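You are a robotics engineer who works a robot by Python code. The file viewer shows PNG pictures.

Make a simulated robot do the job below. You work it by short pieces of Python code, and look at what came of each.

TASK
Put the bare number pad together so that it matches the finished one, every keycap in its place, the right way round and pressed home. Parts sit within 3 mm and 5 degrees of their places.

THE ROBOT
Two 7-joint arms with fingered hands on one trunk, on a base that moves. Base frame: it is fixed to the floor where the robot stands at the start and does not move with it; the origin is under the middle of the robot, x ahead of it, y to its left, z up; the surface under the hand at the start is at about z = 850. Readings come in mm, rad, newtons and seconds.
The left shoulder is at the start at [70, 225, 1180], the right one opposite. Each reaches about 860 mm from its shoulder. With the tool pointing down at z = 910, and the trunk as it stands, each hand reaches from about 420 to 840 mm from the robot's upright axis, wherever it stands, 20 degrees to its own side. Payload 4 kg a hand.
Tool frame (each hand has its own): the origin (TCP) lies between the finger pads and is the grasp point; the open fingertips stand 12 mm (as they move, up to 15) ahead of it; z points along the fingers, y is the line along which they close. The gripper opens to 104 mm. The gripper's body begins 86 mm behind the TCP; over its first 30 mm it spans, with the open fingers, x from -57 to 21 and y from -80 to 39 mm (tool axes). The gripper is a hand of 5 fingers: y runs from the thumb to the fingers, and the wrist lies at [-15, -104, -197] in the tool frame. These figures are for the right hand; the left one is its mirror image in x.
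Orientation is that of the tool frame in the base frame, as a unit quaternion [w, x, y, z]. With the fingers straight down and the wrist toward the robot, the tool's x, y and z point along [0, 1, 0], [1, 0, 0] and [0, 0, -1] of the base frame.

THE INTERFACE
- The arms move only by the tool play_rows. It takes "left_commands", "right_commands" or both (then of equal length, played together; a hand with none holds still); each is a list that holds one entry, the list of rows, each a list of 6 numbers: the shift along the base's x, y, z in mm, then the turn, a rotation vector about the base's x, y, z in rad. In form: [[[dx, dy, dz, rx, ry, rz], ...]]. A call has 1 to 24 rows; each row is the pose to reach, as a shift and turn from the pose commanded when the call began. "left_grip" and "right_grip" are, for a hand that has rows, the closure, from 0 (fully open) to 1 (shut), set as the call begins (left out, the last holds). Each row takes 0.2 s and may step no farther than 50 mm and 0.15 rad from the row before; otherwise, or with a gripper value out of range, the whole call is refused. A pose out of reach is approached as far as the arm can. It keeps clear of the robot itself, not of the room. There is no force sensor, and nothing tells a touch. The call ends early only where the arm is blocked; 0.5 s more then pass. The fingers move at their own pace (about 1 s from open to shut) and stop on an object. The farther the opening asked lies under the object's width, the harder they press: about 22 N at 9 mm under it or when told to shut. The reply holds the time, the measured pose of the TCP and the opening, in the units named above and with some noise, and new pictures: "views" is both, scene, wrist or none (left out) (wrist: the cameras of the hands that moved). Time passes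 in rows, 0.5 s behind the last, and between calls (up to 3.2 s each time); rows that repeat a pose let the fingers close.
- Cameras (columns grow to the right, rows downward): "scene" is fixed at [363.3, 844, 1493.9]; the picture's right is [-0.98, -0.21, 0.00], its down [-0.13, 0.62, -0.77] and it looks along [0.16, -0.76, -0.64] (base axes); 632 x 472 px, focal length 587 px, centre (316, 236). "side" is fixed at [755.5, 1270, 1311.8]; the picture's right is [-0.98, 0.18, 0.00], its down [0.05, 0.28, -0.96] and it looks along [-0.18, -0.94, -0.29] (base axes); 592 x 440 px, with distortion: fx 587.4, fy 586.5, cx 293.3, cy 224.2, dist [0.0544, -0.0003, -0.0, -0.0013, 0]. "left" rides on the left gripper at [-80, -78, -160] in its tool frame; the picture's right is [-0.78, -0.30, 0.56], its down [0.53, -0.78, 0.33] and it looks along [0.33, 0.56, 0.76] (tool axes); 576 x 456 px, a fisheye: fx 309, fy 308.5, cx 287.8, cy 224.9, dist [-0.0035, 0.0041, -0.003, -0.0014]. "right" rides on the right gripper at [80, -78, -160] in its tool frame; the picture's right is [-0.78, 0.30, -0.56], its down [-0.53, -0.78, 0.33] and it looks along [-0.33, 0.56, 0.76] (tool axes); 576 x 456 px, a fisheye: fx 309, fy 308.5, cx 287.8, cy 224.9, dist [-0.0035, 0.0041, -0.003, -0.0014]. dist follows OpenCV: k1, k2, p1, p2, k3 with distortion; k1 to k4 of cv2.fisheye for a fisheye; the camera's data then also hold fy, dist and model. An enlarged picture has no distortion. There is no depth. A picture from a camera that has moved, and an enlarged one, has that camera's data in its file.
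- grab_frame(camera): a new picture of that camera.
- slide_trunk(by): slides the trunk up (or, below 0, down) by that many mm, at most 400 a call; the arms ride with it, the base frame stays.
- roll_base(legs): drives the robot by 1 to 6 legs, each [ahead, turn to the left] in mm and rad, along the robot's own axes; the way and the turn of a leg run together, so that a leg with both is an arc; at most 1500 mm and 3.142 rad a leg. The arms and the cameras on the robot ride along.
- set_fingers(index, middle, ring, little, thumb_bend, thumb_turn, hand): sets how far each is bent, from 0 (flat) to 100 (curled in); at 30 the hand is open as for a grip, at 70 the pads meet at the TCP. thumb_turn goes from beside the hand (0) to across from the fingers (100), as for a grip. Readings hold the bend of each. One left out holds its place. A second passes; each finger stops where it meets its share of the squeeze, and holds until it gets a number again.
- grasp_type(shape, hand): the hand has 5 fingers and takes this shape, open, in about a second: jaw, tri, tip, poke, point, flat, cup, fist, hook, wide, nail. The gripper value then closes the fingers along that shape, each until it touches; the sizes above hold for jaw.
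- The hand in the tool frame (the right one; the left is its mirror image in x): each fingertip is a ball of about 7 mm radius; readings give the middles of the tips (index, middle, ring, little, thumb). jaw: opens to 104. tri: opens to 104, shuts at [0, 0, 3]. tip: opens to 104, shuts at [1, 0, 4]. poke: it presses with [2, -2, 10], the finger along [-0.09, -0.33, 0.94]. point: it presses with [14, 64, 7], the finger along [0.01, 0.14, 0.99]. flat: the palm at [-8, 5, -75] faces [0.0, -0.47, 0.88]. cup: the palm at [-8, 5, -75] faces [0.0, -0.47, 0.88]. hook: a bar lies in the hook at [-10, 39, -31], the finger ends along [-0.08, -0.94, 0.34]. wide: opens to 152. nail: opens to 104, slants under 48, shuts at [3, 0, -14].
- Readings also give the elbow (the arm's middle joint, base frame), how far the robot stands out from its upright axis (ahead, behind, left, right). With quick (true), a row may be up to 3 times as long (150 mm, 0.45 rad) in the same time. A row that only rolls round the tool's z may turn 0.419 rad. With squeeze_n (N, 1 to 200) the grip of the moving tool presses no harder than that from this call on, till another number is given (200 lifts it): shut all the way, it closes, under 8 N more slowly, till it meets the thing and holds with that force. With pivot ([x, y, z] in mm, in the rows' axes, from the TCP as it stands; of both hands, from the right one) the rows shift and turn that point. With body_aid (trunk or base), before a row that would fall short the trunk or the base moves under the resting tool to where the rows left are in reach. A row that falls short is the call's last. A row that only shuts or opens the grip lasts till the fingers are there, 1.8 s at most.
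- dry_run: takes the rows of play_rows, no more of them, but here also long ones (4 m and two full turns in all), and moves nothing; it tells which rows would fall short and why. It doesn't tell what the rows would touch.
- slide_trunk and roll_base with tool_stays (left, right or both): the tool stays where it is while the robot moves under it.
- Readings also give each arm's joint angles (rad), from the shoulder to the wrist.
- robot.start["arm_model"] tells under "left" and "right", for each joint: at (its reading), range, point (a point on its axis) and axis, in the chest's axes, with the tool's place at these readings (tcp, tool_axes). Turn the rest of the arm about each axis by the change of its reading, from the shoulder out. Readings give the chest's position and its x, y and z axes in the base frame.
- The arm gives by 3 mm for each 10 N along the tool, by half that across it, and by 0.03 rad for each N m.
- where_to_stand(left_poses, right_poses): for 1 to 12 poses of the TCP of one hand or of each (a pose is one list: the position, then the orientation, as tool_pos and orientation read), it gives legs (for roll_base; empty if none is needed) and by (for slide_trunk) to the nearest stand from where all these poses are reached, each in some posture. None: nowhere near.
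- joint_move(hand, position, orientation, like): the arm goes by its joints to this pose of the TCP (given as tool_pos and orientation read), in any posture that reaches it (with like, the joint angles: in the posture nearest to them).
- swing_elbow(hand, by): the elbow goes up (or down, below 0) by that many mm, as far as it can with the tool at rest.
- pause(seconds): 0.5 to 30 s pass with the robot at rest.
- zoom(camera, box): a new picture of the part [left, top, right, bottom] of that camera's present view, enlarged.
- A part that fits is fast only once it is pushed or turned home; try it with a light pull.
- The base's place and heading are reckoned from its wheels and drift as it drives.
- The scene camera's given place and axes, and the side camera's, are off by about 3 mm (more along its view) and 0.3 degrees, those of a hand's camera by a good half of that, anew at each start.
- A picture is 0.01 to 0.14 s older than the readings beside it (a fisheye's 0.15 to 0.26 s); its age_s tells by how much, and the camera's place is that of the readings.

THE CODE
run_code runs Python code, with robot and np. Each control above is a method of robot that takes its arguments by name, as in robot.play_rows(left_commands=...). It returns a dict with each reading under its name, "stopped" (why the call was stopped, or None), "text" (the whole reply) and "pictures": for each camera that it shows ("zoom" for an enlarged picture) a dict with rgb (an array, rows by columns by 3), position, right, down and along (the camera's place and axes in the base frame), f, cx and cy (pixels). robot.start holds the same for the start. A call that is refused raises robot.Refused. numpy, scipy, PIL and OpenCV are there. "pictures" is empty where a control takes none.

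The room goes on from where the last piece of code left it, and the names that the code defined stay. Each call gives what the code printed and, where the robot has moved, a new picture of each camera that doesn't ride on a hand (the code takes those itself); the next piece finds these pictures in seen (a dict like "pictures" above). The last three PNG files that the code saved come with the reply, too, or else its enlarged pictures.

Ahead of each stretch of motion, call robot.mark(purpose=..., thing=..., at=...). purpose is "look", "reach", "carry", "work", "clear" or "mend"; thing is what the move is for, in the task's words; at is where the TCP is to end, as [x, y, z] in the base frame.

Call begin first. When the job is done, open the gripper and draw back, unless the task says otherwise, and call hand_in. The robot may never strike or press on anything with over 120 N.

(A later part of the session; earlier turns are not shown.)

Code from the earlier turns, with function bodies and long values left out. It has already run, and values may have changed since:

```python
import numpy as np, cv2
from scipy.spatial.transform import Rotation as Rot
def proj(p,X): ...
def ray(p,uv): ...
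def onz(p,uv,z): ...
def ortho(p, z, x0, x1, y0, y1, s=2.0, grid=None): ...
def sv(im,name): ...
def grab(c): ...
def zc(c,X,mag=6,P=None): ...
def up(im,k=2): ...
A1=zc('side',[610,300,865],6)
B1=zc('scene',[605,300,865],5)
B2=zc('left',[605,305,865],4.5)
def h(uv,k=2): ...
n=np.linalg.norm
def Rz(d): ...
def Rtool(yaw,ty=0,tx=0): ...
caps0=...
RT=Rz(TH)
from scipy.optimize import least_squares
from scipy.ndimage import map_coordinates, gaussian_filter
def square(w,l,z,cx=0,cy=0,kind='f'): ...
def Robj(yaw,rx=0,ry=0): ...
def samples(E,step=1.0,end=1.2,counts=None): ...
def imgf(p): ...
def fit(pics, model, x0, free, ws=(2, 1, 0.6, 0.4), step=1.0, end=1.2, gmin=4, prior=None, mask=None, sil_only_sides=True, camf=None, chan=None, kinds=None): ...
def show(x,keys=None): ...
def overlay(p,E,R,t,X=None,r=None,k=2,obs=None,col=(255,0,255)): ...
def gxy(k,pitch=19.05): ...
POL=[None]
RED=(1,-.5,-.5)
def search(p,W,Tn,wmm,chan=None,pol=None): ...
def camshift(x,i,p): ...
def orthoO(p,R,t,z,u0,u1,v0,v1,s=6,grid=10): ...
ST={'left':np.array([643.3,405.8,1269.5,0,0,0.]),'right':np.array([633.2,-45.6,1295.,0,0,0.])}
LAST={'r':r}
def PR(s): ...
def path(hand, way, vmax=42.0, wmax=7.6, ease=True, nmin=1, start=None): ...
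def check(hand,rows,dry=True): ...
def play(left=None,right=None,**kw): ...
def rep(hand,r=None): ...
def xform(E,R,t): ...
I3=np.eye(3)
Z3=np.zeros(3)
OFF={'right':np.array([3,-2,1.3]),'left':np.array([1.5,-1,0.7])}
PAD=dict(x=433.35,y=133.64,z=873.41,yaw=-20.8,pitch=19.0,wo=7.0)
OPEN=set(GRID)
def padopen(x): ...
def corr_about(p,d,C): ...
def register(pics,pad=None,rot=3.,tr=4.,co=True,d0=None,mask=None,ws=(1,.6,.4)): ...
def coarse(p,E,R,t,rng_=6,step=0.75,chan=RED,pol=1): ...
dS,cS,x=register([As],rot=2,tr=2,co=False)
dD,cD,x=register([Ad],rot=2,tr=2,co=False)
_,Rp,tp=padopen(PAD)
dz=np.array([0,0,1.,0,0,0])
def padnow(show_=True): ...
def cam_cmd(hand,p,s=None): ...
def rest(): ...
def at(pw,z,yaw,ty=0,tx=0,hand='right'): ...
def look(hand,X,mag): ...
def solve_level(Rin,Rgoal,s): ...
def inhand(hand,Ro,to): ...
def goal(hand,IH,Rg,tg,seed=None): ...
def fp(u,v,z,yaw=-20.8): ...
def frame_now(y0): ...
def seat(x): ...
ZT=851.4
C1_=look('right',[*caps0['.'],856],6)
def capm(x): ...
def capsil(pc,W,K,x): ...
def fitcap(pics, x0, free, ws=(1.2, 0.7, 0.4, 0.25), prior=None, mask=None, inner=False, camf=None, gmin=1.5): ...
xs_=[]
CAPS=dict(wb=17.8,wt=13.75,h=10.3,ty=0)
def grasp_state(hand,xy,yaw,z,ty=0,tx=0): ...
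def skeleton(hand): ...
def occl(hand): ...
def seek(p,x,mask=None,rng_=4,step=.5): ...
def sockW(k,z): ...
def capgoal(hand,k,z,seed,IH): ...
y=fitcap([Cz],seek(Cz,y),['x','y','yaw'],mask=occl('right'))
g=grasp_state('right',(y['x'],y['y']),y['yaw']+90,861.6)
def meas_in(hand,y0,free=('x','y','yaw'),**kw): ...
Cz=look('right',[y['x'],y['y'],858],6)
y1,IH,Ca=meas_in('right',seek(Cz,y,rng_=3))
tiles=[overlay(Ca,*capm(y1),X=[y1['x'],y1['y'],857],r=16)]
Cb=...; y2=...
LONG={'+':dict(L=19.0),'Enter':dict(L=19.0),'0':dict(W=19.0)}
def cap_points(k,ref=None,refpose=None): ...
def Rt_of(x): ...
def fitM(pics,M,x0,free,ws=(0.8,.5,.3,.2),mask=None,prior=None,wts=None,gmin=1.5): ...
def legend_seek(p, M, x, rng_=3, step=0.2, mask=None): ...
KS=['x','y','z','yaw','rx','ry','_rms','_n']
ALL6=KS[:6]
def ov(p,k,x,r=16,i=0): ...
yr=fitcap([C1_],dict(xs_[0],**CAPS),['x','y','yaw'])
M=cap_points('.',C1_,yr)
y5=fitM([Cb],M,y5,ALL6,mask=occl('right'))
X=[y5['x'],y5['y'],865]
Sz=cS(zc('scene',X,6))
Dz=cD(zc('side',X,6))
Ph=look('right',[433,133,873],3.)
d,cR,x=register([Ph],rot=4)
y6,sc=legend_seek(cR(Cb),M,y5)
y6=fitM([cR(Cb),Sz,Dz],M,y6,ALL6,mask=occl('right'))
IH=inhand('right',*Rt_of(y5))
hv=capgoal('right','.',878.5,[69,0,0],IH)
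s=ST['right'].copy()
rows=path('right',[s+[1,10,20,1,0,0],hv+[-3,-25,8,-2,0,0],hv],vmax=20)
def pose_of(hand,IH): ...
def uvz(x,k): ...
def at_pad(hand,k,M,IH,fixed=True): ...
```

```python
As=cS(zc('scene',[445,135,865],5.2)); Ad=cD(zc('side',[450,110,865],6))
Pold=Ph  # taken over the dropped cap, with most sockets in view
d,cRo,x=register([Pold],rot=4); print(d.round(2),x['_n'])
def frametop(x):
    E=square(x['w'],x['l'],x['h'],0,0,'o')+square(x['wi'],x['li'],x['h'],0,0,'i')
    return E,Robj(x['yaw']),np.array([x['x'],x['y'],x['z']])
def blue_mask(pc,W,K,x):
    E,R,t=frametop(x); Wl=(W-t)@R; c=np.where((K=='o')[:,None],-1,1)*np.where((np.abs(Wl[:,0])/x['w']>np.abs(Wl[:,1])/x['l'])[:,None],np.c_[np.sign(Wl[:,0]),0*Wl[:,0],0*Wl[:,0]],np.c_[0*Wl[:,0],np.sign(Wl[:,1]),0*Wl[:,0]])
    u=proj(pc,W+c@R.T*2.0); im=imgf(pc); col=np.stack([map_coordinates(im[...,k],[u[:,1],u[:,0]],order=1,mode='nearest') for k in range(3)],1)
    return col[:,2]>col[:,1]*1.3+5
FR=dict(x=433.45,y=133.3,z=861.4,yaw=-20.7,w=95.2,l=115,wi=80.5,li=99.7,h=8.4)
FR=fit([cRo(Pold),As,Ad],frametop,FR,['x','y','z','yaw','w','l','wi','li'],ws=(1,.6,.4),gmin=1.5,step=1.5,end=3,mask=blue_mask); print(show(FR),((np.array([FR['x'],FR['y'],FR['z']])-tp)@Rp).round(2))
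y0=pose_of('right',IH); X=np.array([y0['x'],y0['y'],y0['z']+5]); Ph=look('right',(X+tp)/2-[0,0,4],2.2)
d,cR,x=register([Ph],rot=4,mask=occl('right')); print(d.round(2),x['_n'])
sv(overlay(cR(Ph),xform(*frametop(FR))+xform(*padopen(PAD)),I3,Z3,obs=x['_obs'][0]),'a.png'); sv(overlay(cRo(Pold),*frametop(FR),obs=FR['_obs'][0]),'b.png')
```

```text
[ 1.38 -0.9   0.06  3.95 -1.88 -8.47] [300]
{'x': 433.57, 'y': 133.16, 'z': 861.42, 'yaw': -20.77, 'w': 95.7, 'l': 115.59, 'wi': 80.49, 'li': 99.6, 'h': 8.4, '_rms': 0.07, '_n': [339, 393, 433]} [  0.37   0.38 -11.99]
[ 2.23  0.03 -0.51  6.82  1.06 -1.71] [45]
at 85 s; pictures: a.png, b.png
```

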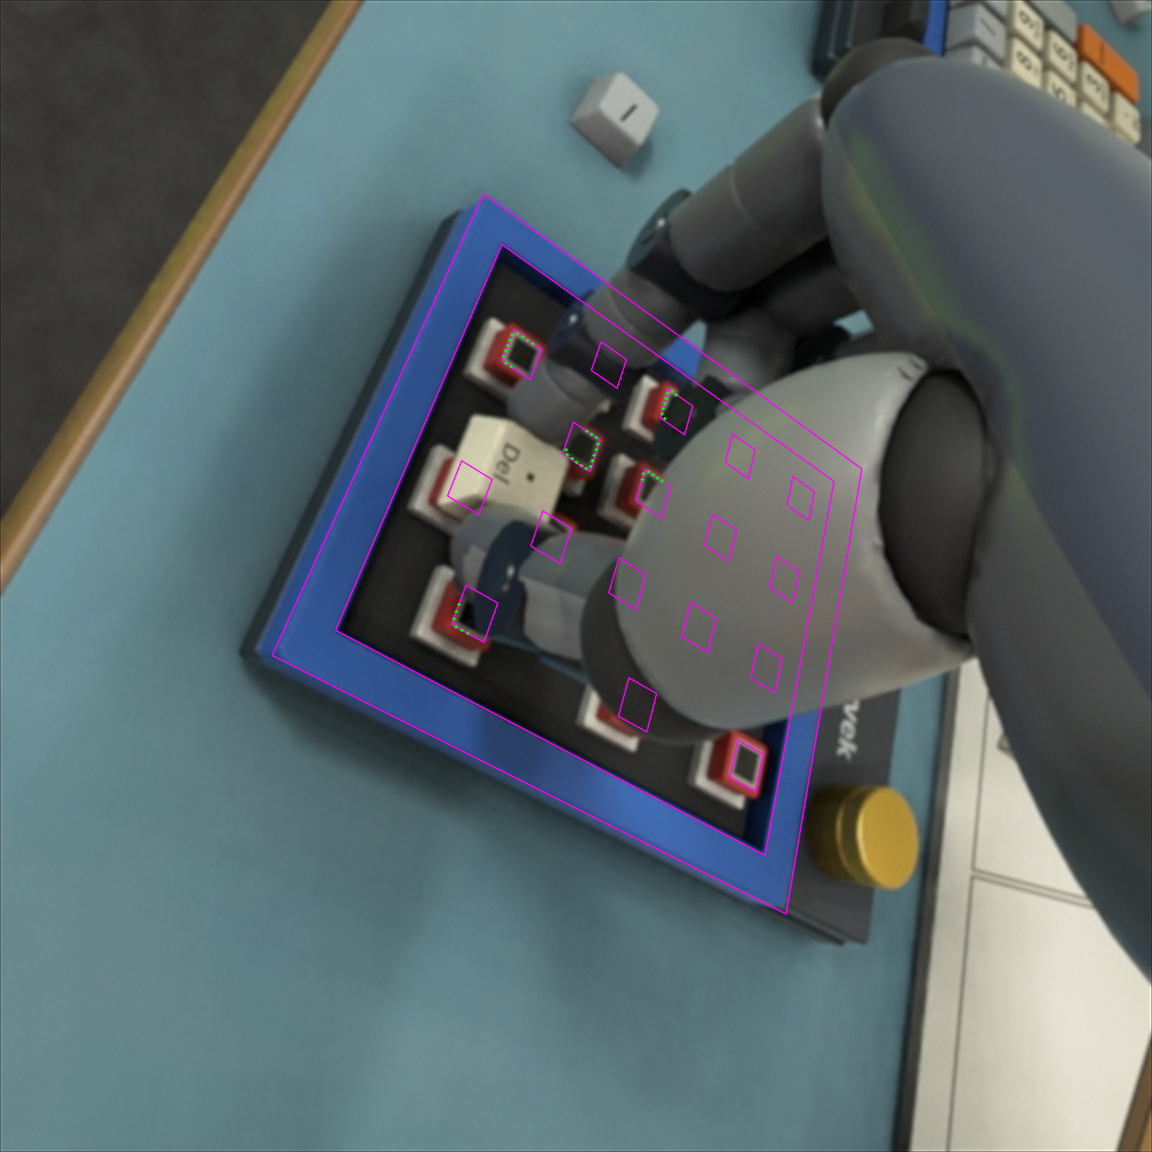

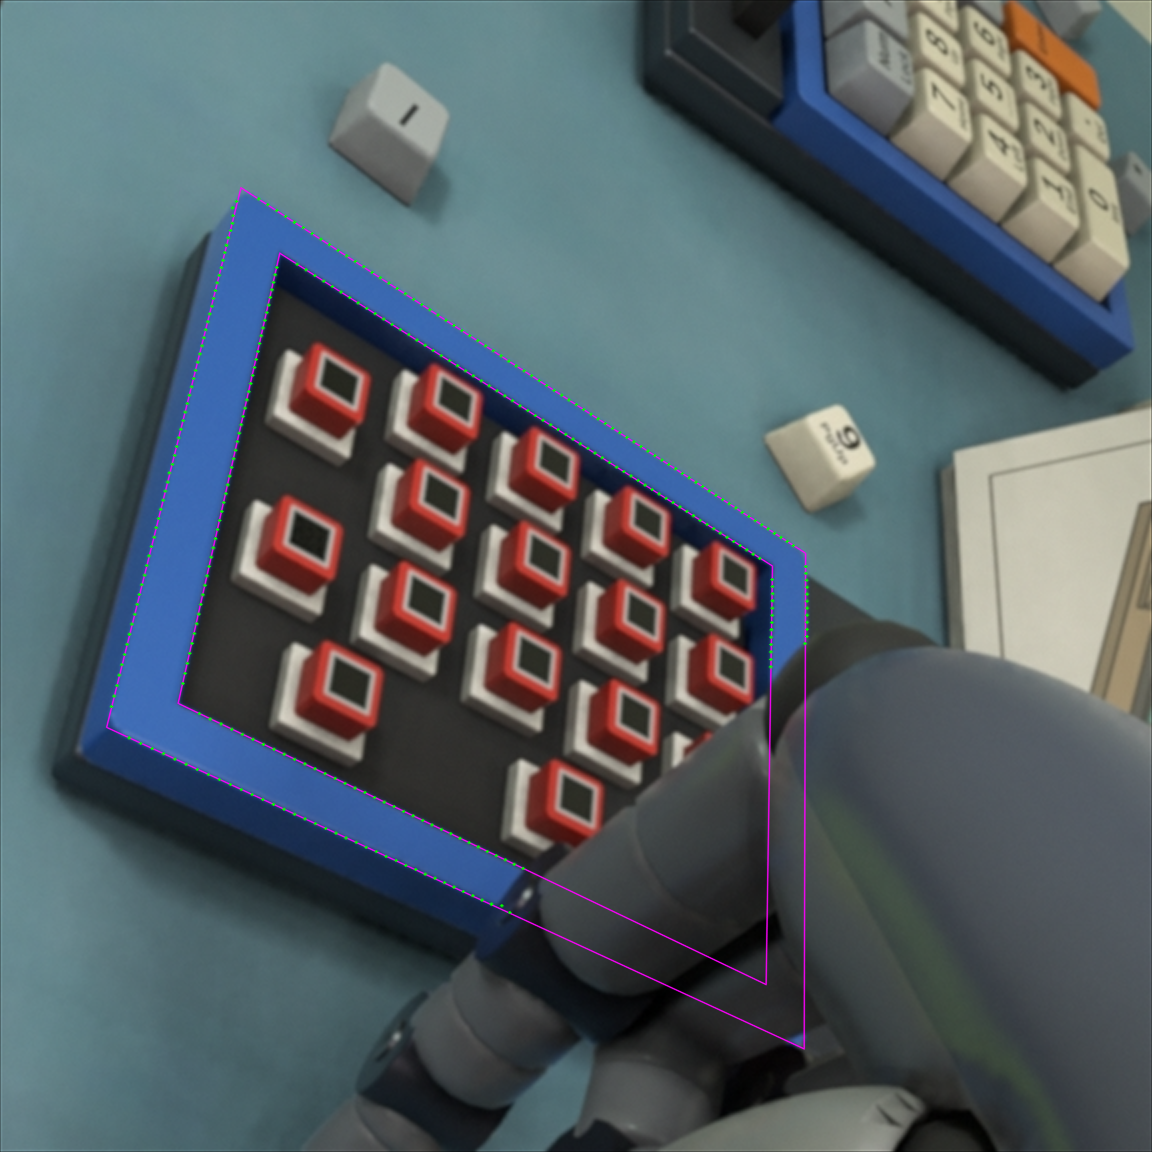

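```python
FRU=(np.array([FR['x'],FR['y'],FR['z']])-tp)@Rp; FRY=FR['yaw']-PAD['yaw']
PLACED={}
def pad_points():
    # in the pad's frame: socket mouths (s), frame edges (f) with the way into the blue, legends of seated caps (l)
    P=[];T=[];K=[];IN=[]
    for k in OPEN:
        a=samples(square(PAD['wo'],PAD['wo'],0,*gxy(k,PAD['pitch'])),1.0,1.0); P.append(a[0]); T.append(a[1]); K+=['s']*len(a[0]); IN.append(a[0]*0)
    for w,l,sg in ((FR['w'],FR['l'],1),(FR['wi'],FR['li'],-1)):
        a=samples(square(w,l,FR['h'],0,0),1.5,3.0); Rr=Rz(FRY); P.append(a[0]@Rr.T+FRU); T.append(a[1]@Rr.T); K+=['f']*len(a[0]); IN.append(np.cross([0,0,1.],a[1])@Rr.T*sg)
    for k,(Pl,Tl) in PLACED.items(): P.append(Pl[::2]); T.append(Tl[::2]); K+=['l']*len(Pl[::2]); IN.append(Pl[::2]*0)
    return np.vstack(P),np.vstack(T),np.array(K),np.vstack(IN)
def col_at(p,W):
    u=proj(p,W); im=imgf(p); return np.stack([map_coordinates(im[...,k],[u[:,1],u[:,0]],order=1,mode='nearest') for k in range(3)],1)
def reg2(pics,C,mask=None,rot=5.,tr=3.,ws=(3,1.5,.8,.4,.3),d0=None,free6=True):
    P,T,K,IN=pad_points(); W=P@Rp.T+tp; Tw=T@Rp.T; Iw=IN@Rp.T; d=np.zeros(6) if d0 is None else np.array(d0,float); C=np.array(C,float)
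    for w in ws:
        obs=[]
        for p in pics:
            imgf(p); pc=corr_about(p,d,C); vis=mask(pc,W,K,None) if mask else np.ones(len(W),bool); o=[]
            c=col_at(pc,W+Iw*max(2.0,w*1.1)); vis&=(K!='f')|(c[:,2]>c[:,1]*1.3+5)
            for kind,ch,pol,gm,ww in (('s',RED,1,6,min(w,1.5)),('f',None,None,1.5,w),('l',(.5,.5,0),1,4,min(w,.4))):
                idx=np.where(vis&(K==kind))[0]
                if not len(idx) or (kind=='l' and w>0.9) or (kind=='s' and w>2): continue
                POL[0]=pol; uv,nn,g,ppm=search(pc,W[idx],Tw[idx],ww,ch); POL[0]=None; k=g>gm
                if k.any(): o.append((idx[k],uv[k],nn[k],np.minimum(g[k]/10,1)**.5/np.maximum(ppm[k],1)*(0.7 if kind=='f' else 1)))
            obs.append(tuple(np.concatenate(a) for a in zip(*o)) if o else None)
        def res(v):
            r=np.concatenate([((proj(corr_about(p,v,C),W[o[0]])-o[1])*o[2]).sum(1)*o[3] for p,o in zip(pics,obs) if o]); c=max(0.07,w/3)
            return np.r_[np.sign(r)*c*np.sqrt(np.log1p((r/c)**2)),v[:3]/tr*0.25,v[3:]/rot*0.25]
        sol=least_squares(res,d,method='lm'); d=sol.x
    cnt={k:int(sum((K[o[0]]==k).sum() for o in obs if o)) for k in 'sfl'}
    return d,(lambda p:corr_about(p,d,C)),cnt,float(np.median(np.abs(sol.fun))*1.48),obs
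def occl(hand,grow=0.,base=False):
    SK=skeleton(hand)
    if not base: SK=[s for s in SK if s[2]<20]
    def m(pc,W,K,x):
        ok=np.ones(len(W),bool); d=pc['position']-W; far=n(d[0])>450; d/=n(d,axis=1)[:,None]
        for a,b,r_ in SK:
            for c in np.linspace(a,b,7):
                t=np.maximum(((c-W)*d).sum(1),0); ok&=n(W+d*t[:,None]-c,axis=1)>r_+grow+(2.2 if far else 0)
        return ok
    return m
def at_pad(hand,k,M,IH,img='a.png'):
    y0=pose_of(hand,IH); X=np.array([y0['x'],y0['y'],y0['z']+5])
    Ch=look(hand,X,6); Ph=look(hand,(X+tp)/2-[0,0,4],2.2); Pm=look(hand,X-[0,0,6],3.6)
    d,cR,cnt,rms,obs=reg2([Ph,Pm],X,mask=occl(hand)); print('reg',d.round(2),cnt,round(rms,3))
    pc=cR(Ch); y1,sc=legend_seek(pc,M,y0); ya=fitM([pc],M,y1,ALL6,mask=occl(hand)); print('hand ',round(float(sc)),show(ya,KS[3:]),uvz(ya,k))
    Sz=cS(zc('scene',X,6)); Dz=cD(zc('side',X,6))
    yb=fitM([pc,Sz,Dz],M,ya,ALL6[:3],mask=occl(hand),ws=(1.0,.6,.4,.3),wts=(0.6,1.5,1.5)); print('three',show(yb,KS[6:]),uvz(yb,k))
    a=overlay(cR(Ph),xform(*frametop(FR)),I3,Z3,X=(X+tp)/2,r=60,obs=obs[0])
    sv(np.hstack([a,ov(pc,k,yb,20),ov(Sz,k,yb,20,1),ov(Dz,k,yb,20,2)]),img)
    return ya,yb,(pc,Sz,Dz)
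ya,yb,pk=at_pad('right','.',M,IH)
```

```text
reg [ 1.93  0.09 -0.16  0.82 -0.   -5.81] {'s': 132, 'f': 560, 'l': 0} 0.07
hand  40 {'yaw': -20.84, 'rx': -0.01, 'ry': 0.14, '_rms': 0.02, '_n': [219]} [-0.84  1.71  4.86]
three {'_rms': 0.03, '_n': [218, 37, 38]} [-1.1   1.95  4.31]
at 85 s; pictures: a.png
```

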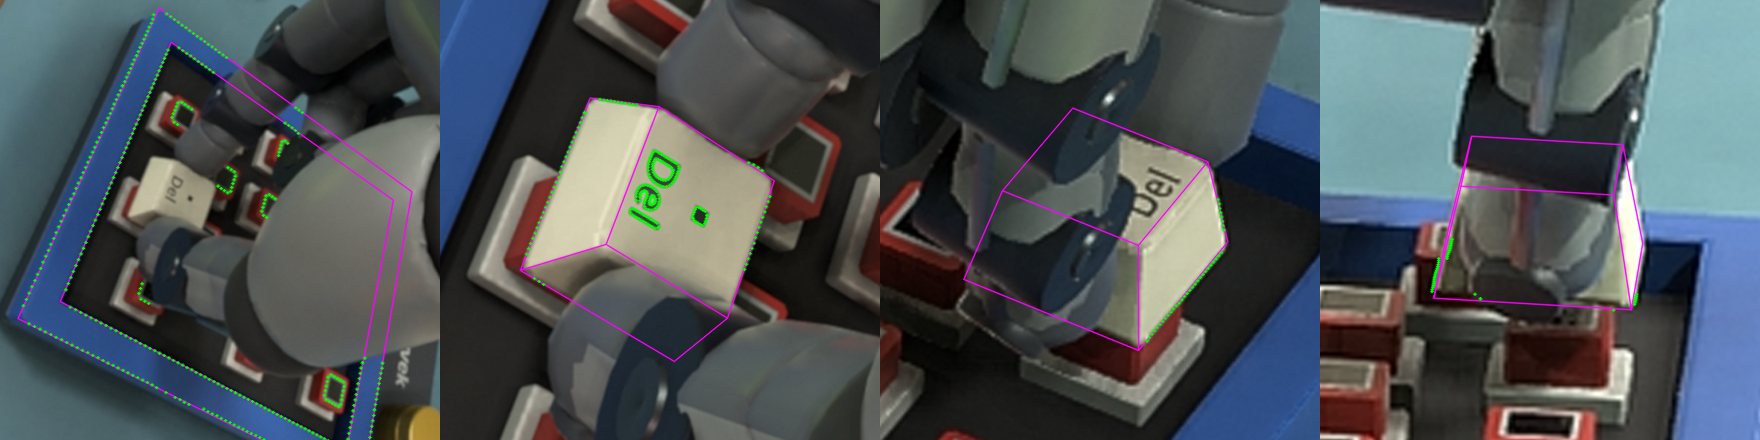

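```python
yc={k:0.35*ya[k]+0.65*yb[k] for k in ALL6}
IH=inhand('right',*Rt_of(yc))
rows=np.array([capgoal('right','.',PAD['z']+z,None,IH) for z in (2.5,0.8,-0.4,-1.3)]); print(rows.round(2))
r=play(right=rows); rest(); rep('right')
IH0=IH
def at_pad(hand,k,M,IH,img='a.png',d0=None):
    y0=pose_of(hand,IH); X=np.array([y0['x'],y0['y'],y0['z']+5])
    Ch=look(hand,X,6); Ph=look(hand,(X+tp)/2-[0,0,4],2.2); Pm=look(hand,X-[0,0,6],3.6)
    d,cR,cnt,rms,obs=reg2([Ph,Pm],X,mask=occl(hand),d0=d0); print('reg',d.round(2),cnt,round(rms,3))
    pc=cR(Ch); y1,sc=legend_seek(pc,M,y0,rng_=4); ya=fitM([pc],M,y1,ALL6,mask=occl(hand)); print('hand ',round(float(sc)),show(ya,KS[3:]),uvz(ya,k))
    Sz=cS(zc('scene',X,6)); Dz=cD(zc('side',X,6))
    yb=fitM([pc,Sz,Dz],M,ya,ALL6[:3],mask=occl(hand),ws=(1.0,.6,.4,.3),wts=(0.6,1.5,1.5)); print('three',show(yb,KS[6:]),uvz(yb,k))
    a=overlay(cR(Ph),xform(*frametop(FR)),I3,Z3,X=(X+tp)/2,r=60,obs=obs[0])
    sv(np.hstack([a,ov(pc,k,yb,20),ov(Sz,k,yb,20,1),ov(Dz,k,yb,20,2)]),img)
    return ya,yb,(pc,Sz,Dz)
ya,yb,pk=at_pad('right','.',M,IH)
```

```text
[[395.85 136.08 887.97  70.07  -1.77   0.15]
 [395.85 136.08 886.27  70.07  -1.77   0.15]
 [395.85 136.08 885.07  70.07  -1.77   0.15]
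 [395.85 136.08 884.17  70.07  -1.77   0.15]]
t 86.4 right cmd [395.9 136.1 884.2  70.1  -1.8   0.2] err [-1.9  0.5  0.8] rot [ 0.13  0.09 -0.23] w 11.7 tips [1.0, 10.6, 3.2] [0.0, -16.1, 2.6] chest z 1381.8 q [0.731, 0.157, -1.901, 1.85, 0.152, -1.004, 0.838]
reg [ 1.01 -0.01  0.19  3.23 -0.7  -6.58] {'s': 102, 'f': 521, 'l': 0} 0.073
hand  40 {'yaw': -21.11, 'rx': -0.12, 'ry': 0.04, '_rms': 0.02, '_n': [221]} [ 0.72 -1.09 -0.36]
three {'_rms': 0.04, '_n': [223, 38, 39]} [ 0.22 -0.59 -1.45]
at 86 s; pictures: scene, side, a.png
```

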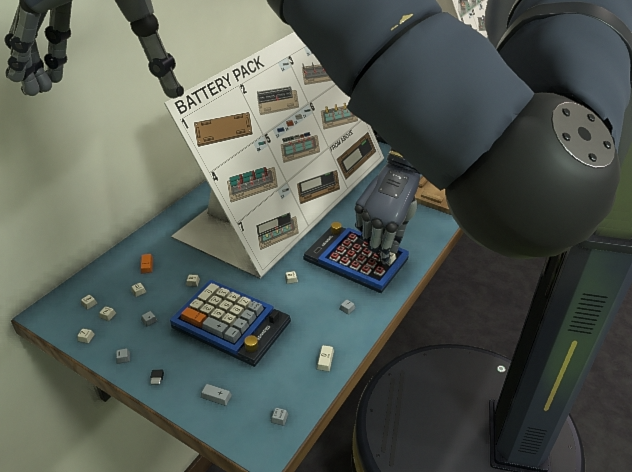

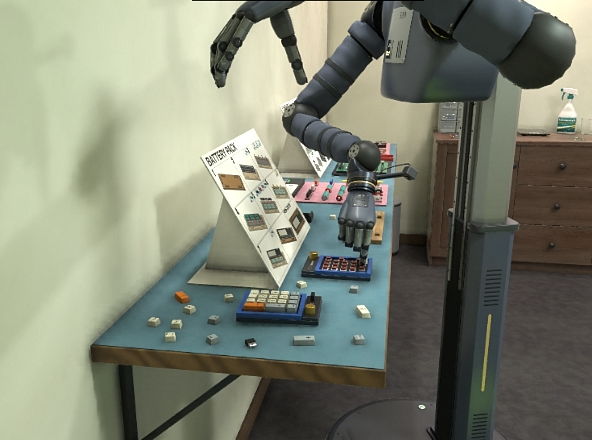

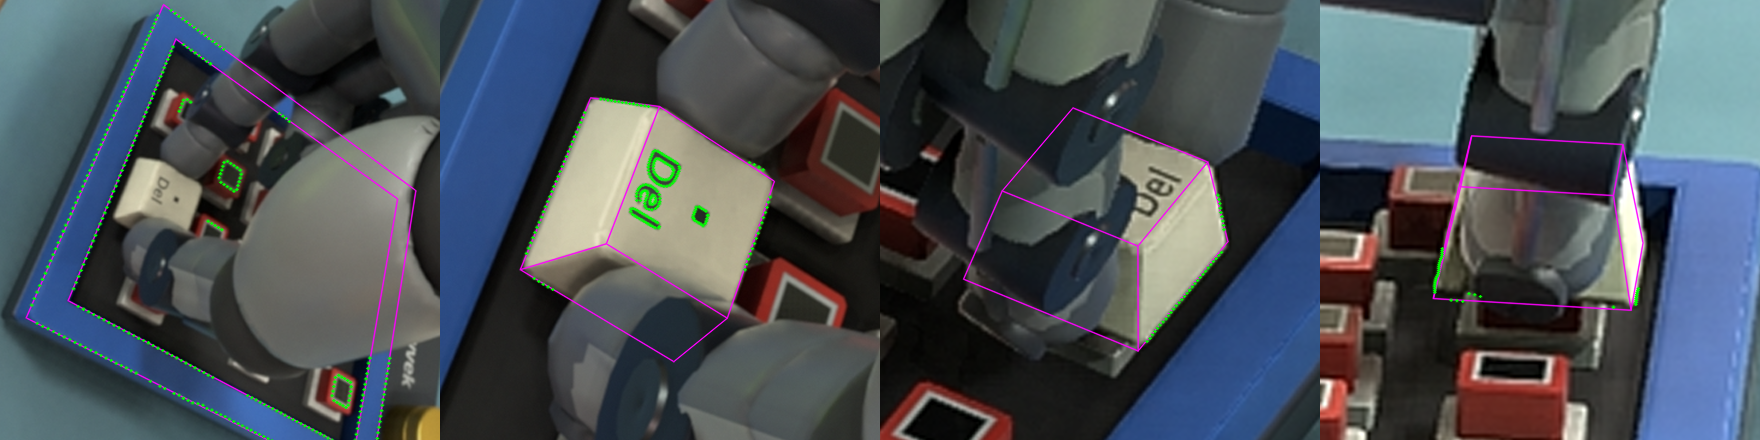

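```python
s=ST['right'].copy(); g=s.copy(); g[:3]+=Rp@[-0.25,0.55,-0.6]
r=play(right=[g]); 
robot.mark(purpose='work',thing='keycap . (Del)',at=[float(v) for v in g[:3]])
r=play(right=[g],right_grip=0.77,squeeze_n=200); rep('right')
NAIL={'right':np.array([0.3,2.6,8.3]),'left':np.array([-0.3,2.6,8.3])}
def press_state(hand,k,z,yaw,tx=6,ty=0,du=(0,0)):
    # state at which the index nail's edge stands over the key's middle at height z
    t=np.array(LAST['r'][hand+'_fingertips'][0]); t=np.array([0.3*(1 if hand=='right' else -1),t[1],3.7])+NAIL[hand]
    return np.r_[sockW(k,z)+Rp@[du[0],du[1],0]-Rtool(yaw,ty,tx)@t+OFF[hand],yaw,ty,tx]
pz=press_state('right','.',888,g[3]); print(g.round(1),pz.round(1))
rows=path('right',[g+[0,0,11,0,0,0],pz],vmax=10); r=play(right=rows); rest(); rep('right')
def seat_check(hand,k,M,z0=-3.9,img='a.png',quiet=False):
    X=sockW(k,PAD['z']+z0+5); y0=dict(x=X[0],y=X[1],z=PAD['z']+z0,yaw=PAD['yaw'],rx=0,ry=0)
    Ch=look(hand,X,6); Ph=look(hand,(X+tp)/2-[0,0,4],2.2); Pm=look(hand,X-[0,0,3],3.6)
    d,cR,cnt,rms,obs=reg2([Ph,Pm],X,mask=occl(hand)); print('reg',d.round(2),cnt,round(rms,3))
    pc=cR(Ch); best=None
    for z in np.arange(-4.5,2,0.5):
        y1,sc=legend_seek(pc,M,dict(y0,z=PAD['z']+z),rng_=0.6,step=0.2)
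        if best is None or sc>best[0]+0.5: best=(sc,y1)
    ya=fitM([pc],M,best[1],ALL6,mask=occl(hand)); print('hand ',round(float(best[0])),show(ya,KS[3:]),uvz(ya,k))
    Sz=cS(zc('scene',X,6)); Dz=cD(zc('side',X,6))
    yb=fitM([pc,Sz,Dz],M,ya,ALL6[:3],mask=occl(hand),ws=(1.0,.6,.4,.3),wts=(0.6,1.5,1.5)); print('three',show(yb,KS[6:]),uvz(yb,k))
    sv(np.hstack([ov(pc,k,yb,22),ov(Sz,k,yb,22,1),ov(Dz,k,yb,22,2)]),img)
    return ya,yb,(pc,Sz,Dz)
OPEN.discard('.')
ya,yb,pk=seat_check('right','.',M)
```

```text
t 88.4 right cmd [396.5 136.1 883.6  70.1  -1.8   0.2] err [ 1.   1.6 -0.3] rot [ 0.    0.   -0.21] w 27.1 tips [0.1, 18.0, 4.2] [-0.1, -22.7, 3.6] chest z 1381.8 q [0.731, 0.155, -1.899, 1.843, 0.154, -0.998, 0.836]
[396.5 136.1 883.6  70.1  -1.8   0.2] [390.6 116.4 900.2  70.1   0.    6. ]
t 90.3 right cmd [390.6 116.4 900.2  70.1  -0.    6. ] err [-0.1  0.8 -0.5] rot [-0.25  0.16  0.1 ] w 22.3 tips [-0.1, 19.4, 4.1] [0.8, -20.6, 3.3] chest z 1381.8 q [0.784, 0.162, -1.88, 1.911, 0.318, -1.098, 0.794]
reg [ 1.75  0.68 -0.44  0.03 -0.23 -2.75] {'s': 185, 'f': 337, 'l': 0} 0.064
hand  40 {'yaw': -20.69, 'rx': -2.05, 'ry': -0.75, '_rms': 0.02, '_n': [258]} [ 0.53 -0.38 -4.3 ]
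three {'_rms': 0.05, '_n': [259, 99, 131]} [ 0.42 -0.24 -4.63]
at 90 s; pictures: scene, side, a.png
```

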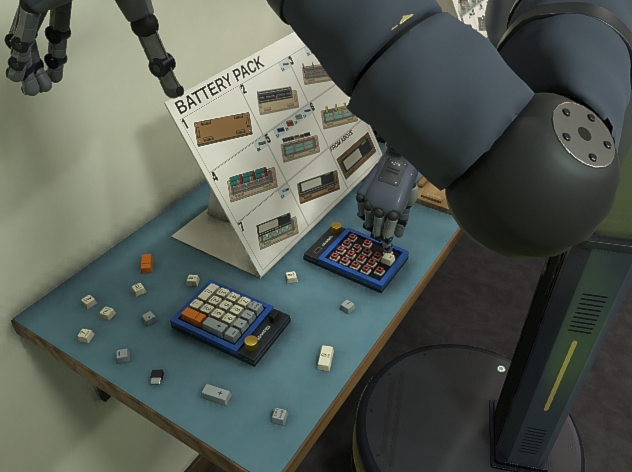

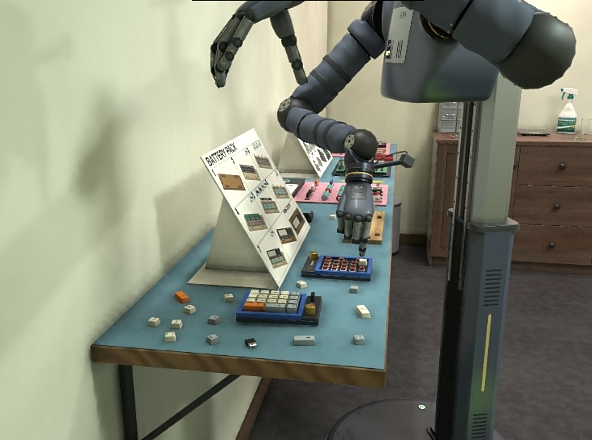

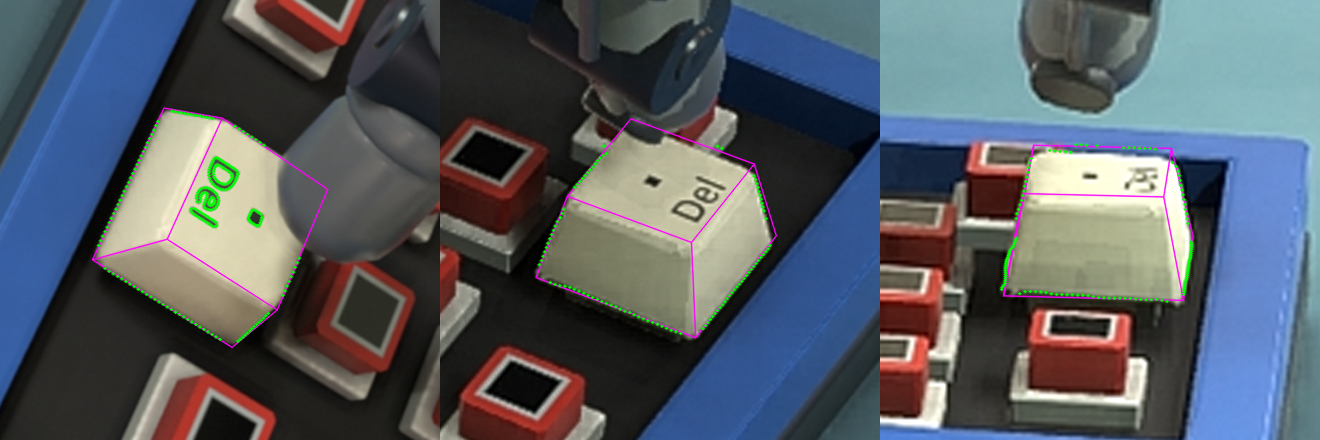

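```python
fB=[cS(B1),cD(A1),B2]
xF=dict(FR,x=615.1,y=302.5,z=861.6,yaw=162.76); xF.update({f'c2{a}':0. for a in 'xyz'})
xF=fit(fB,frametop,xF,['x','y','z','yaw','c2x','c2y'],ws=(2,1,.6,.4),gmin=1.5,step=1.5,end=3,mask=blue_mask,camf=camshift); print(show(xF))
fB=[camshift(xF,i,p) for i,p in enumerate(fB)]; RF=Robj(xF['yaw']); tF=np.array([xF['x'],xF['y'],xF['z']])
for k in ('-','Enter','+','Num'):
    X=tF+RF@[*gxy(k,19.0),7.5]; Mk=cap_points(k); Mk={a:v[Mk['K']=='t'] for a,v in Mk.items()}
    yy=fit(fB,lambda x:([e for e in capm(dict(x,**CAPS,**LONG.get(k,{})))[0] if e[4]=='t'],*Rt_of(x)),dict(x=X[0],y=X[1],z=X[2],yaw=xF['yaw']),['x','y','z'],ws=(1,.6,.4),gmin=1.5,step=.6,end=1.6)
    print(k,((np.array([yy['x'],yy['y'],yy['z']])-tF)@RF-[*gxy(k,19.0),0]).round(2))
yy=fit(list(pk),lambda x:([e for e in capm(dict(x,**CAPS))[0] if e[4]=='t'],*Rt_of(x)),{a:yb[a] for a in ALL6},['x','y','z'],ws=(1,.6,.4),gmin=1.5,step=.6,end=1.6); print('mine',yy['z']-FR['z'])
top=yb['z']+10.3
rows=np.array([press_state('right','.',z,g[3]) for z in (top+3,top-0.5,top-3,top-4.5,top-4.6)])
r=play(right=rows); rest(); rep('right')
ya,yb,pk=seat_check('right','.',M)
```

```text
{'x': 615.23, 'y': 302.54, 'z': 861.61, 'yaw': 162.81, 'w': 95.7, 'l': 115.59, 'wi': 80.49, 'li': 99.6, 'h': 8.4, '_rms': 0.1, '_n': [404, 355, 442], 'c2x': 1.06, 'c2y': 1.09, 'c2z': 0.0}
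- [ 0.43 -0.03  7.18]
Enter [-0.31 -0.31  6.85]
+ [0.47 0.01 7.22]
Num [-0.56  0.34  6.3 ]
mine 6.573899111830428
t 91.9 right cmd [390.1 115.1 886.8  70.1   0.    6. ] err [0.5 2.8 4.1] rot [ 0.51 -0.1  -0.01] w 21.8 tips [0.3, 17.4, 4.2] [0.8, -20.6, 3.3] chest z 1382.1 q [0.778, 0.166, -1.899, 1.89, 0.293, -1.065, 0.806]
reg [ 1.57  1.47  4.67  7.7  -1.16 -2.73] {'s': 112, 'f': 316, 'l': 0} 0.071
hand  35 {'yaw': -20.85, 'rx': -0.41, 'ry': -0.13, '_rms': 0.01, '_n': [90]} [-0.24  0.42 -6.18]
three {'_rms': 0.11, '_n': [91, 65, 95]} [-0.12  0.29 -5.84]
at 92 s; pictures: scene, side, a.png
```

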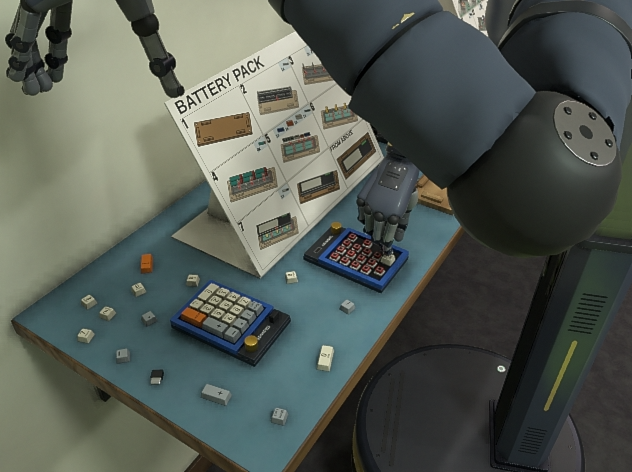

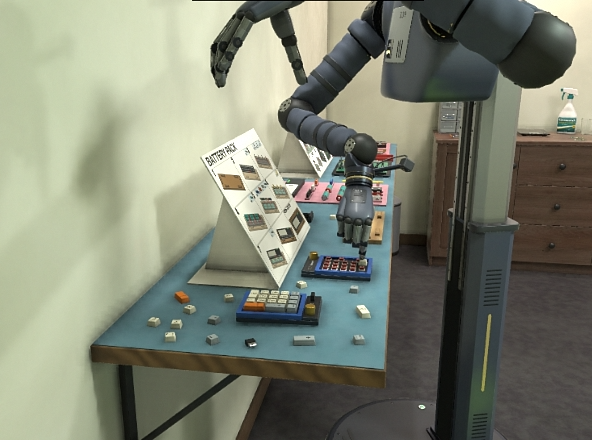

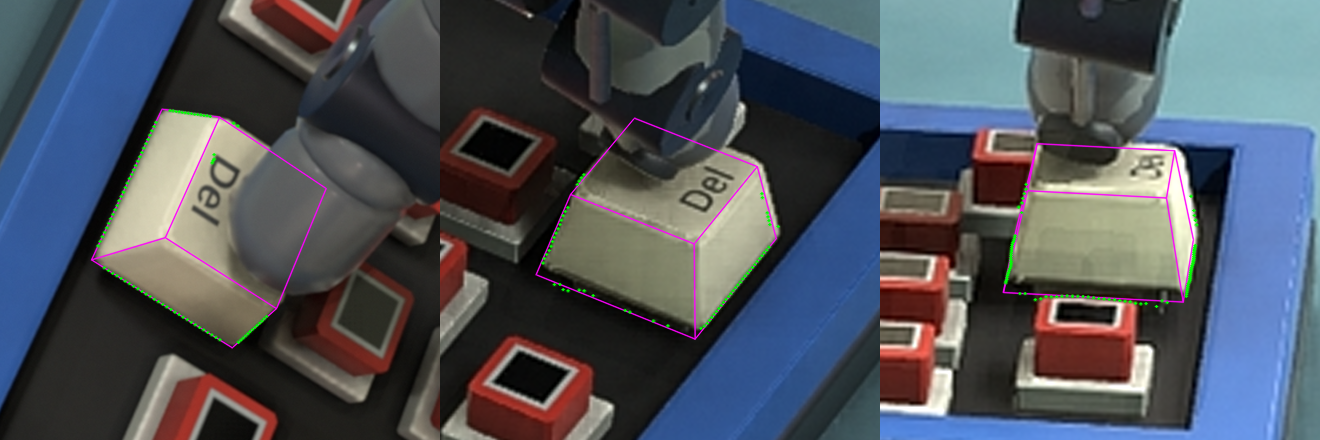

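```python
s=ST['right'].copy(); hv=grasp_state('right',caps0['1'],3,882)
robot.mark(purpose='reach',thing='keycap 1',at=[float(hv[0]),float(hv[1]),862.])
rows=path('right',[s+[0,-3,18,0,0,-1],(385,-20,925,50,0,2),(385,-220,925,18),hv+[-4,10,16,1,0,0],hv]); print(check('right',rows))
r=play(right=rows,right_grip=0.70); rest(); rep('right')
R9=grab('right'); sv(up(R9['rgb']),'a.png')
def seat_fixed(k,z0=-4.6):
    X=sockW(k,PAD['z']+z0); Sz=cS(zc('scene',X+[0,0,5],6)); Dz=cD(zc('side',X+[0,0,5],6))
    yy=fit([Sz,Dz],lambda x:([e for e in capm(dict(x,**CAPS,**LONG.get(k,{})))[0] if e[4]=='t'],*Rt_of(x)),dict(x=X[0],y=X[1],z=X[2],yaw=PAD['yaw']),['z'],ws=(1,.6,.4),gmin=1.5,step=.6,end=1.6)
    print(k,'height over the frame foot',round(yy['z']-FR['z'],2)); return np.hstack([ov(Sz,k,yy,22,0),ov(Dz,k,yy,22,1)])
sv(seat_fixed('.'),'b.png'); xp=padnow()[0]
```

```text
rows 15 sign 49 wall 124 wrist 265..393 | every row is in reach
t 95.8 right cmd [ 446.4 -362.3  882.     3.     0.     0. ] err [-0.7  1.  -2.2] rot [0.08 0.08 0.16] w 28.0 tips [0.4, 23.0, 4.9] [0.1, -23.8, 2.4] chest z 1381.1 q [0.459, 1.452, -1.716, 2.089, -0.543, -0.677, 1.974]
. height over the frame foot 7.2
pad {'x': 433.34, 'y': 133.62, 'z': 873.41, 'yaw': -20.79, 'pitch': 19.0, 'wo': 7.0, '_rms': 0.05, '_n': [320, 286]}
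at 96 s; pictures: scene, side, a.png, b.png
```

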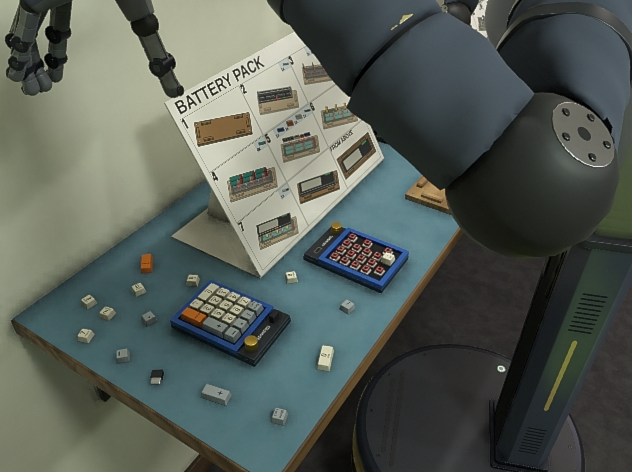

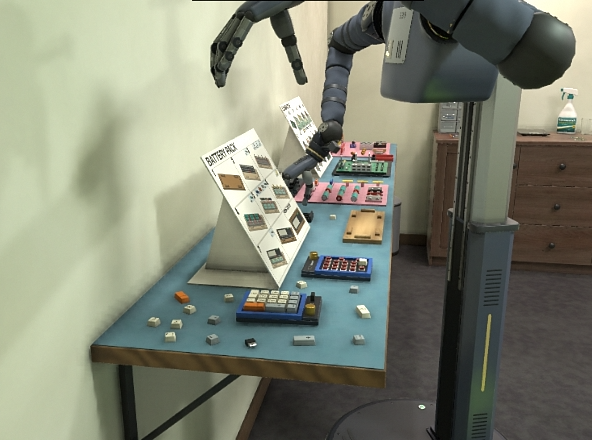

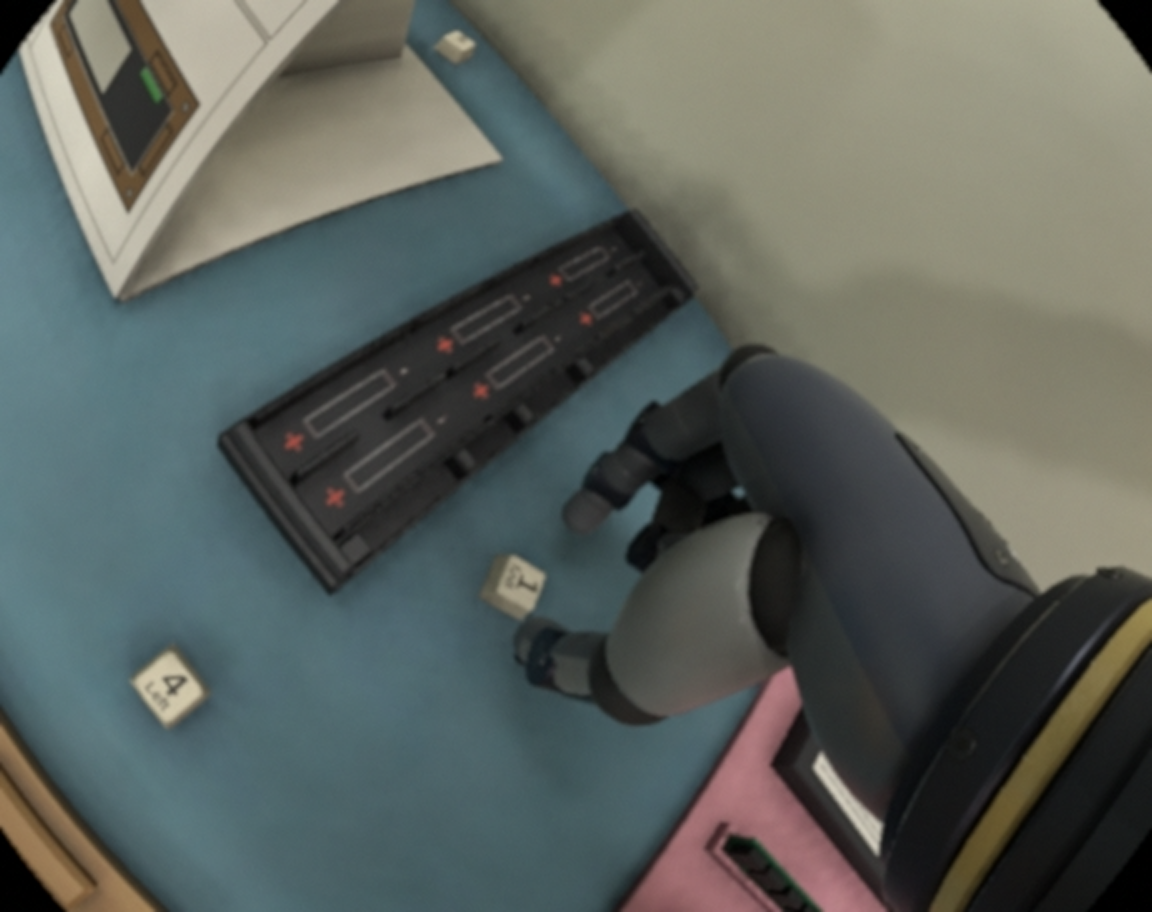

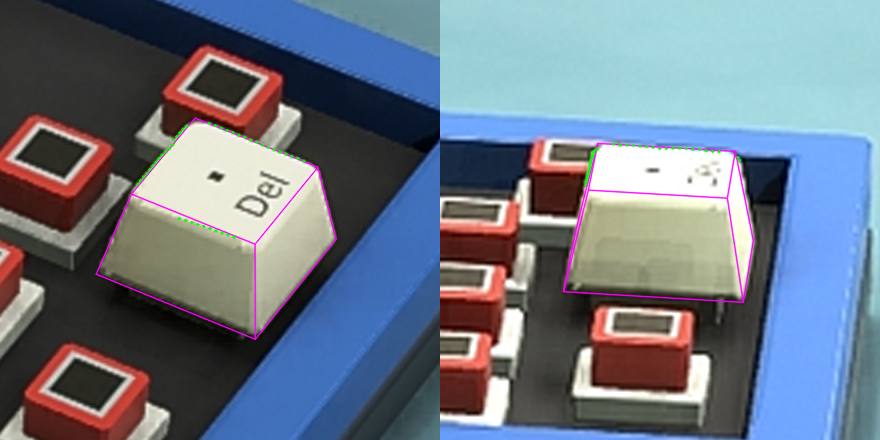

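```python
P=cam_cmd('right',R9); S_R9=ST['right'].copy()
c5=onz(P,h((456,44)),858)[0]; print(c5,c5@RT)
Z5=look('right',c5,6); Z5w=look('right',c5+[-30,-20,20],2.5)
sv(np.hstack([Z5['rgb'],Z5w['rgb']]),'a.png')
for nm,uv in {'plate corner':(502,159),'strut foot':(403,55),'sign foot':(120,298),'wall1':(520,95),'wall2':(600,180),'wall3':(720,335),'tray fl':(220,445),'tray fr':(333,592),'tray bl':(637,212),'tray br':(697,293)}.items(): print(nm,(onz(P,h(uv),ZT+(15 if nm in('tray bl','tray br') else 0))[0]@RT).round())
sv(ortho(Z5,861.6,c5[0]-30,c5[0]+30,c5[1]-30,c5[1]+30,10,10),'b.png')
def meas_table(hand,k,xy,yaw,rng_=5,mag=6):
    Cz=look(hand,[xy[0],xy[1],857],mag); x0=dict(x=xy[0],y=xy[1],z=ZT,yaw=yaw,rx=0,ry=0,**CAPS,**LONG.get(k,{})); best=None
    for dy in (-6,0,6):
        y=dict(x0,yaw=yaw+dy); s_,dx_,dy_=coarse(Cz,*capm(y),rng_=rng_,step=.5,chan=None)
        if best is None or s_>best[0]: best=(s_,dict(y,x=y['x']+dx_,y=y['y']+dy_))
    y=fitcap([Cz],best[1],['x','y','yaw'],mask=occl(hand),ws=(1.5,1,.6,.4,.25)); y2=fitcap([Cz],y,['x','y','z','yaw'],mask=occl(hand),ws=(.4,.25))
    print(k,show(y,['x','y','yaw','_rms','_n']),'free z',round(y2['z'],2),round(y2['_rms'],3)); return y,y2,Cz
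y,y2,Cz=meas_table('right','1',caps0['1'],-87); y4,y42,Cz4=meas_table('right','4',caps0['4'],-22)
sv(np.hstack([ov(Cz,'1',y),ov(Cz4,'4',y4)]),'c.png')
```

```text
[ 678.57576101 -186.90160275  858.        ] [700.11532096  72.35889645 858.        ]
plate corner [675. -11. 851.]
strut foot [666.  74. 851.]
sign foot [482. -13. 851.]
wall1 [725.  31. 851.]
wall2 [733. -39. 851.]
wall3 [ 736. -149.  851.]
tray fl [488. -76. 851.]
tray fr [ 491. -134.  851.]
tray bl [719. -70. 866.]
tray br [ 718. -123.  866.]
1 {'x': 442.72, 'y': -355.16, 'yaw': -86.8, '_rms': 0.09, '_n': [94]} free z 850.11 0.027
4 {'x': 357.0, 'y': -275.46, 'yaw': -20.16, '_rms': 0.05, '_n': [96]} free z 852.21 0.017
at 96 s; pictures: a.png, b.png, c.png
```

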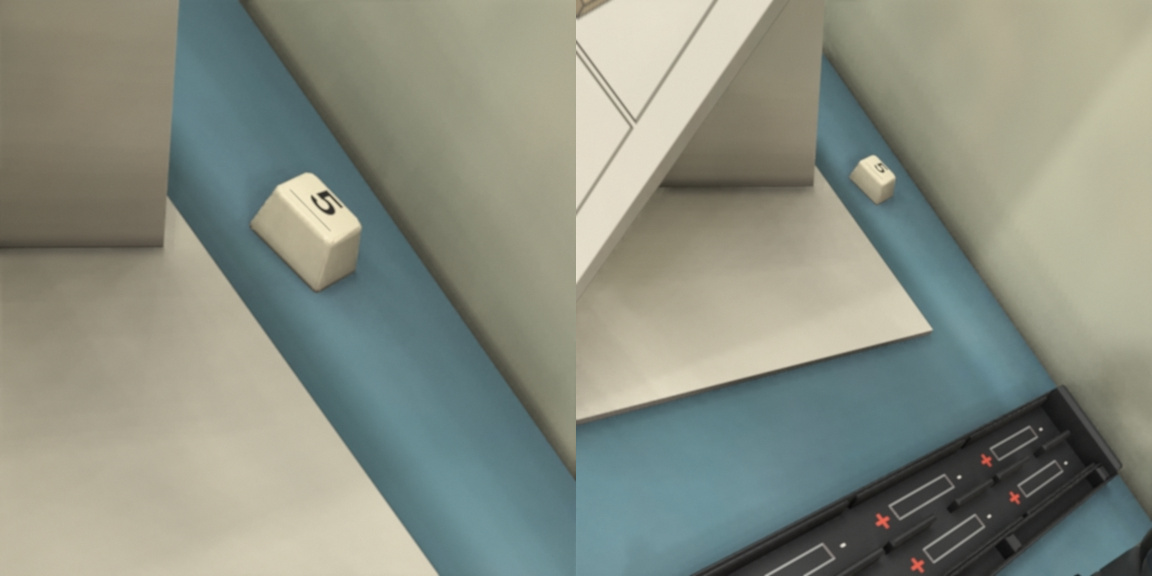

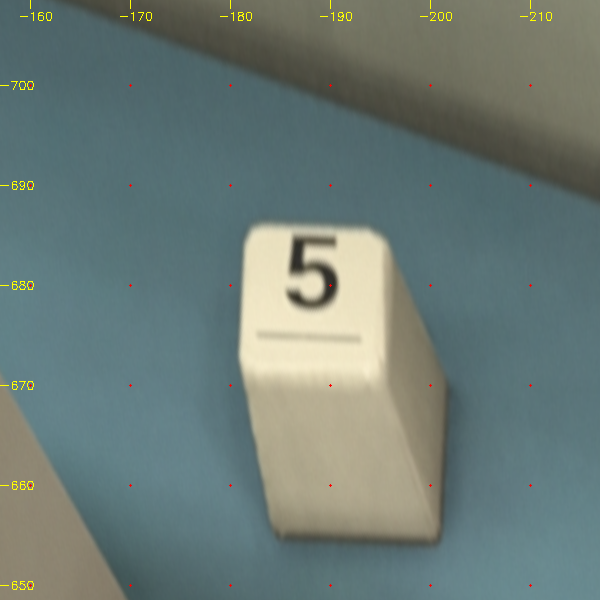

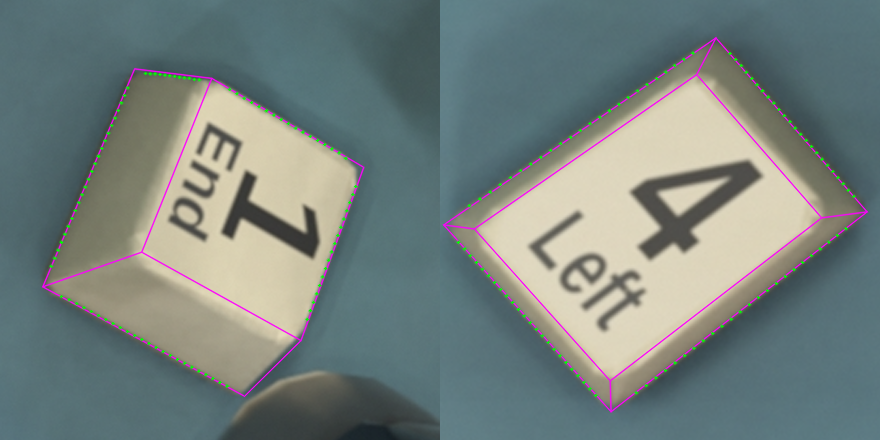

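```python
CAP5=dict(Z5=Z5,S=S_R9); CAP4=(y4,Cz4)
def build(hand,k,y,y2,Cz):
    zr=0.5*851.0+0.5*(y2['z']+0.85); yr=fitcap([Cz],dict(y2,z=zr),['x','y','yaw'],mask=occl(hand),ws=(.6,.4,.25)); MM[k]=cap_points(k,Cz,yr); return yr
MM={'.':M}
def add_placed(k,du=0,dv=0,z=-4.8):
    Mk=MM[k]; l=Mk['K']=='l'; u,v=gxy(k,PAD['pitch']); PLACED[k]=(Mk['P'][l]+[u+du,v+dv,z],Mk['T'][l]); OPEN.discard(k)
def pinch(hand,k,yr,pyaw,zc_=861.7,ty=0,tx=0,off=(0,0)):
    Rc,tc=Rt_of(yr); c=tc+Rc@[off[0],off[1],0]
    g=grasp_state(hand,c[:2],pyaw,zc_+(yr['z']-851.0)*0.7,ty,tx); d=ST[hand][2]-g[2]
    play(**{hand:[g+0.55*d*dz,g+0.15*d*dz,g]})
    r=play(**{hand:[g],hand+'_grip':1.0},squeeze_n=2); rest(); rep(hand)
    Cz=look(hand,tc+[0,0,6],6); y1,sc=legend_seek(Cz,MM[k],yr,rng_=4); y1=fitM([Cz],MM[k],y1,['x','y','yaw','rx','ry'],mask=occl(hand))
    IH=inhand(hand,*Rt_of(y1)); print('gripped',round(float(sc)),show(y1,KS),IH[1].round(2)); sv(ov(Cz,k,y1,20),'b.png'); return y1,IH
yr=build('right','1',y,y2,Cz); print(show(yr))
y1,IH=pinch('right','1',yr,yr['yaw']+90)
```

```text
{'x': 442.89, 'y': -355.32, 'z': 850.98, 'yaw': -86.85, 'rx': 0.0, 'ry': 0.0, 'wb': 17.8, 'wt': 13.75, 'h': 10.3, 'ty': 0.0, '_rms': 0.06, '_n': [94]}
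t 98.3 right cmd [ 447.3 -359.6  861.7    3.2    0.     0. ] err [2.  0.1 1.2] rot [ 0.09 -0.24  0.01] w 9.2 tips [0.1, 13.3, 4.9] [0.1, -13.0, 3.3] chest z 1383.1 q [0.503, 1.391, -1.785, 2.023, -0.583, -0.691, 2.028]
gripped 23 {'x': 444.95, 'y': -353.23, 'z': 850.98, 'yaw': -82.87, 'rx': 1.45, 'ry': -2.98, '_rms': 0.02, '_n': [337]} [ 2.82 -0.13 12.61]
at 98 s; pictures: scene, side, b.png
```

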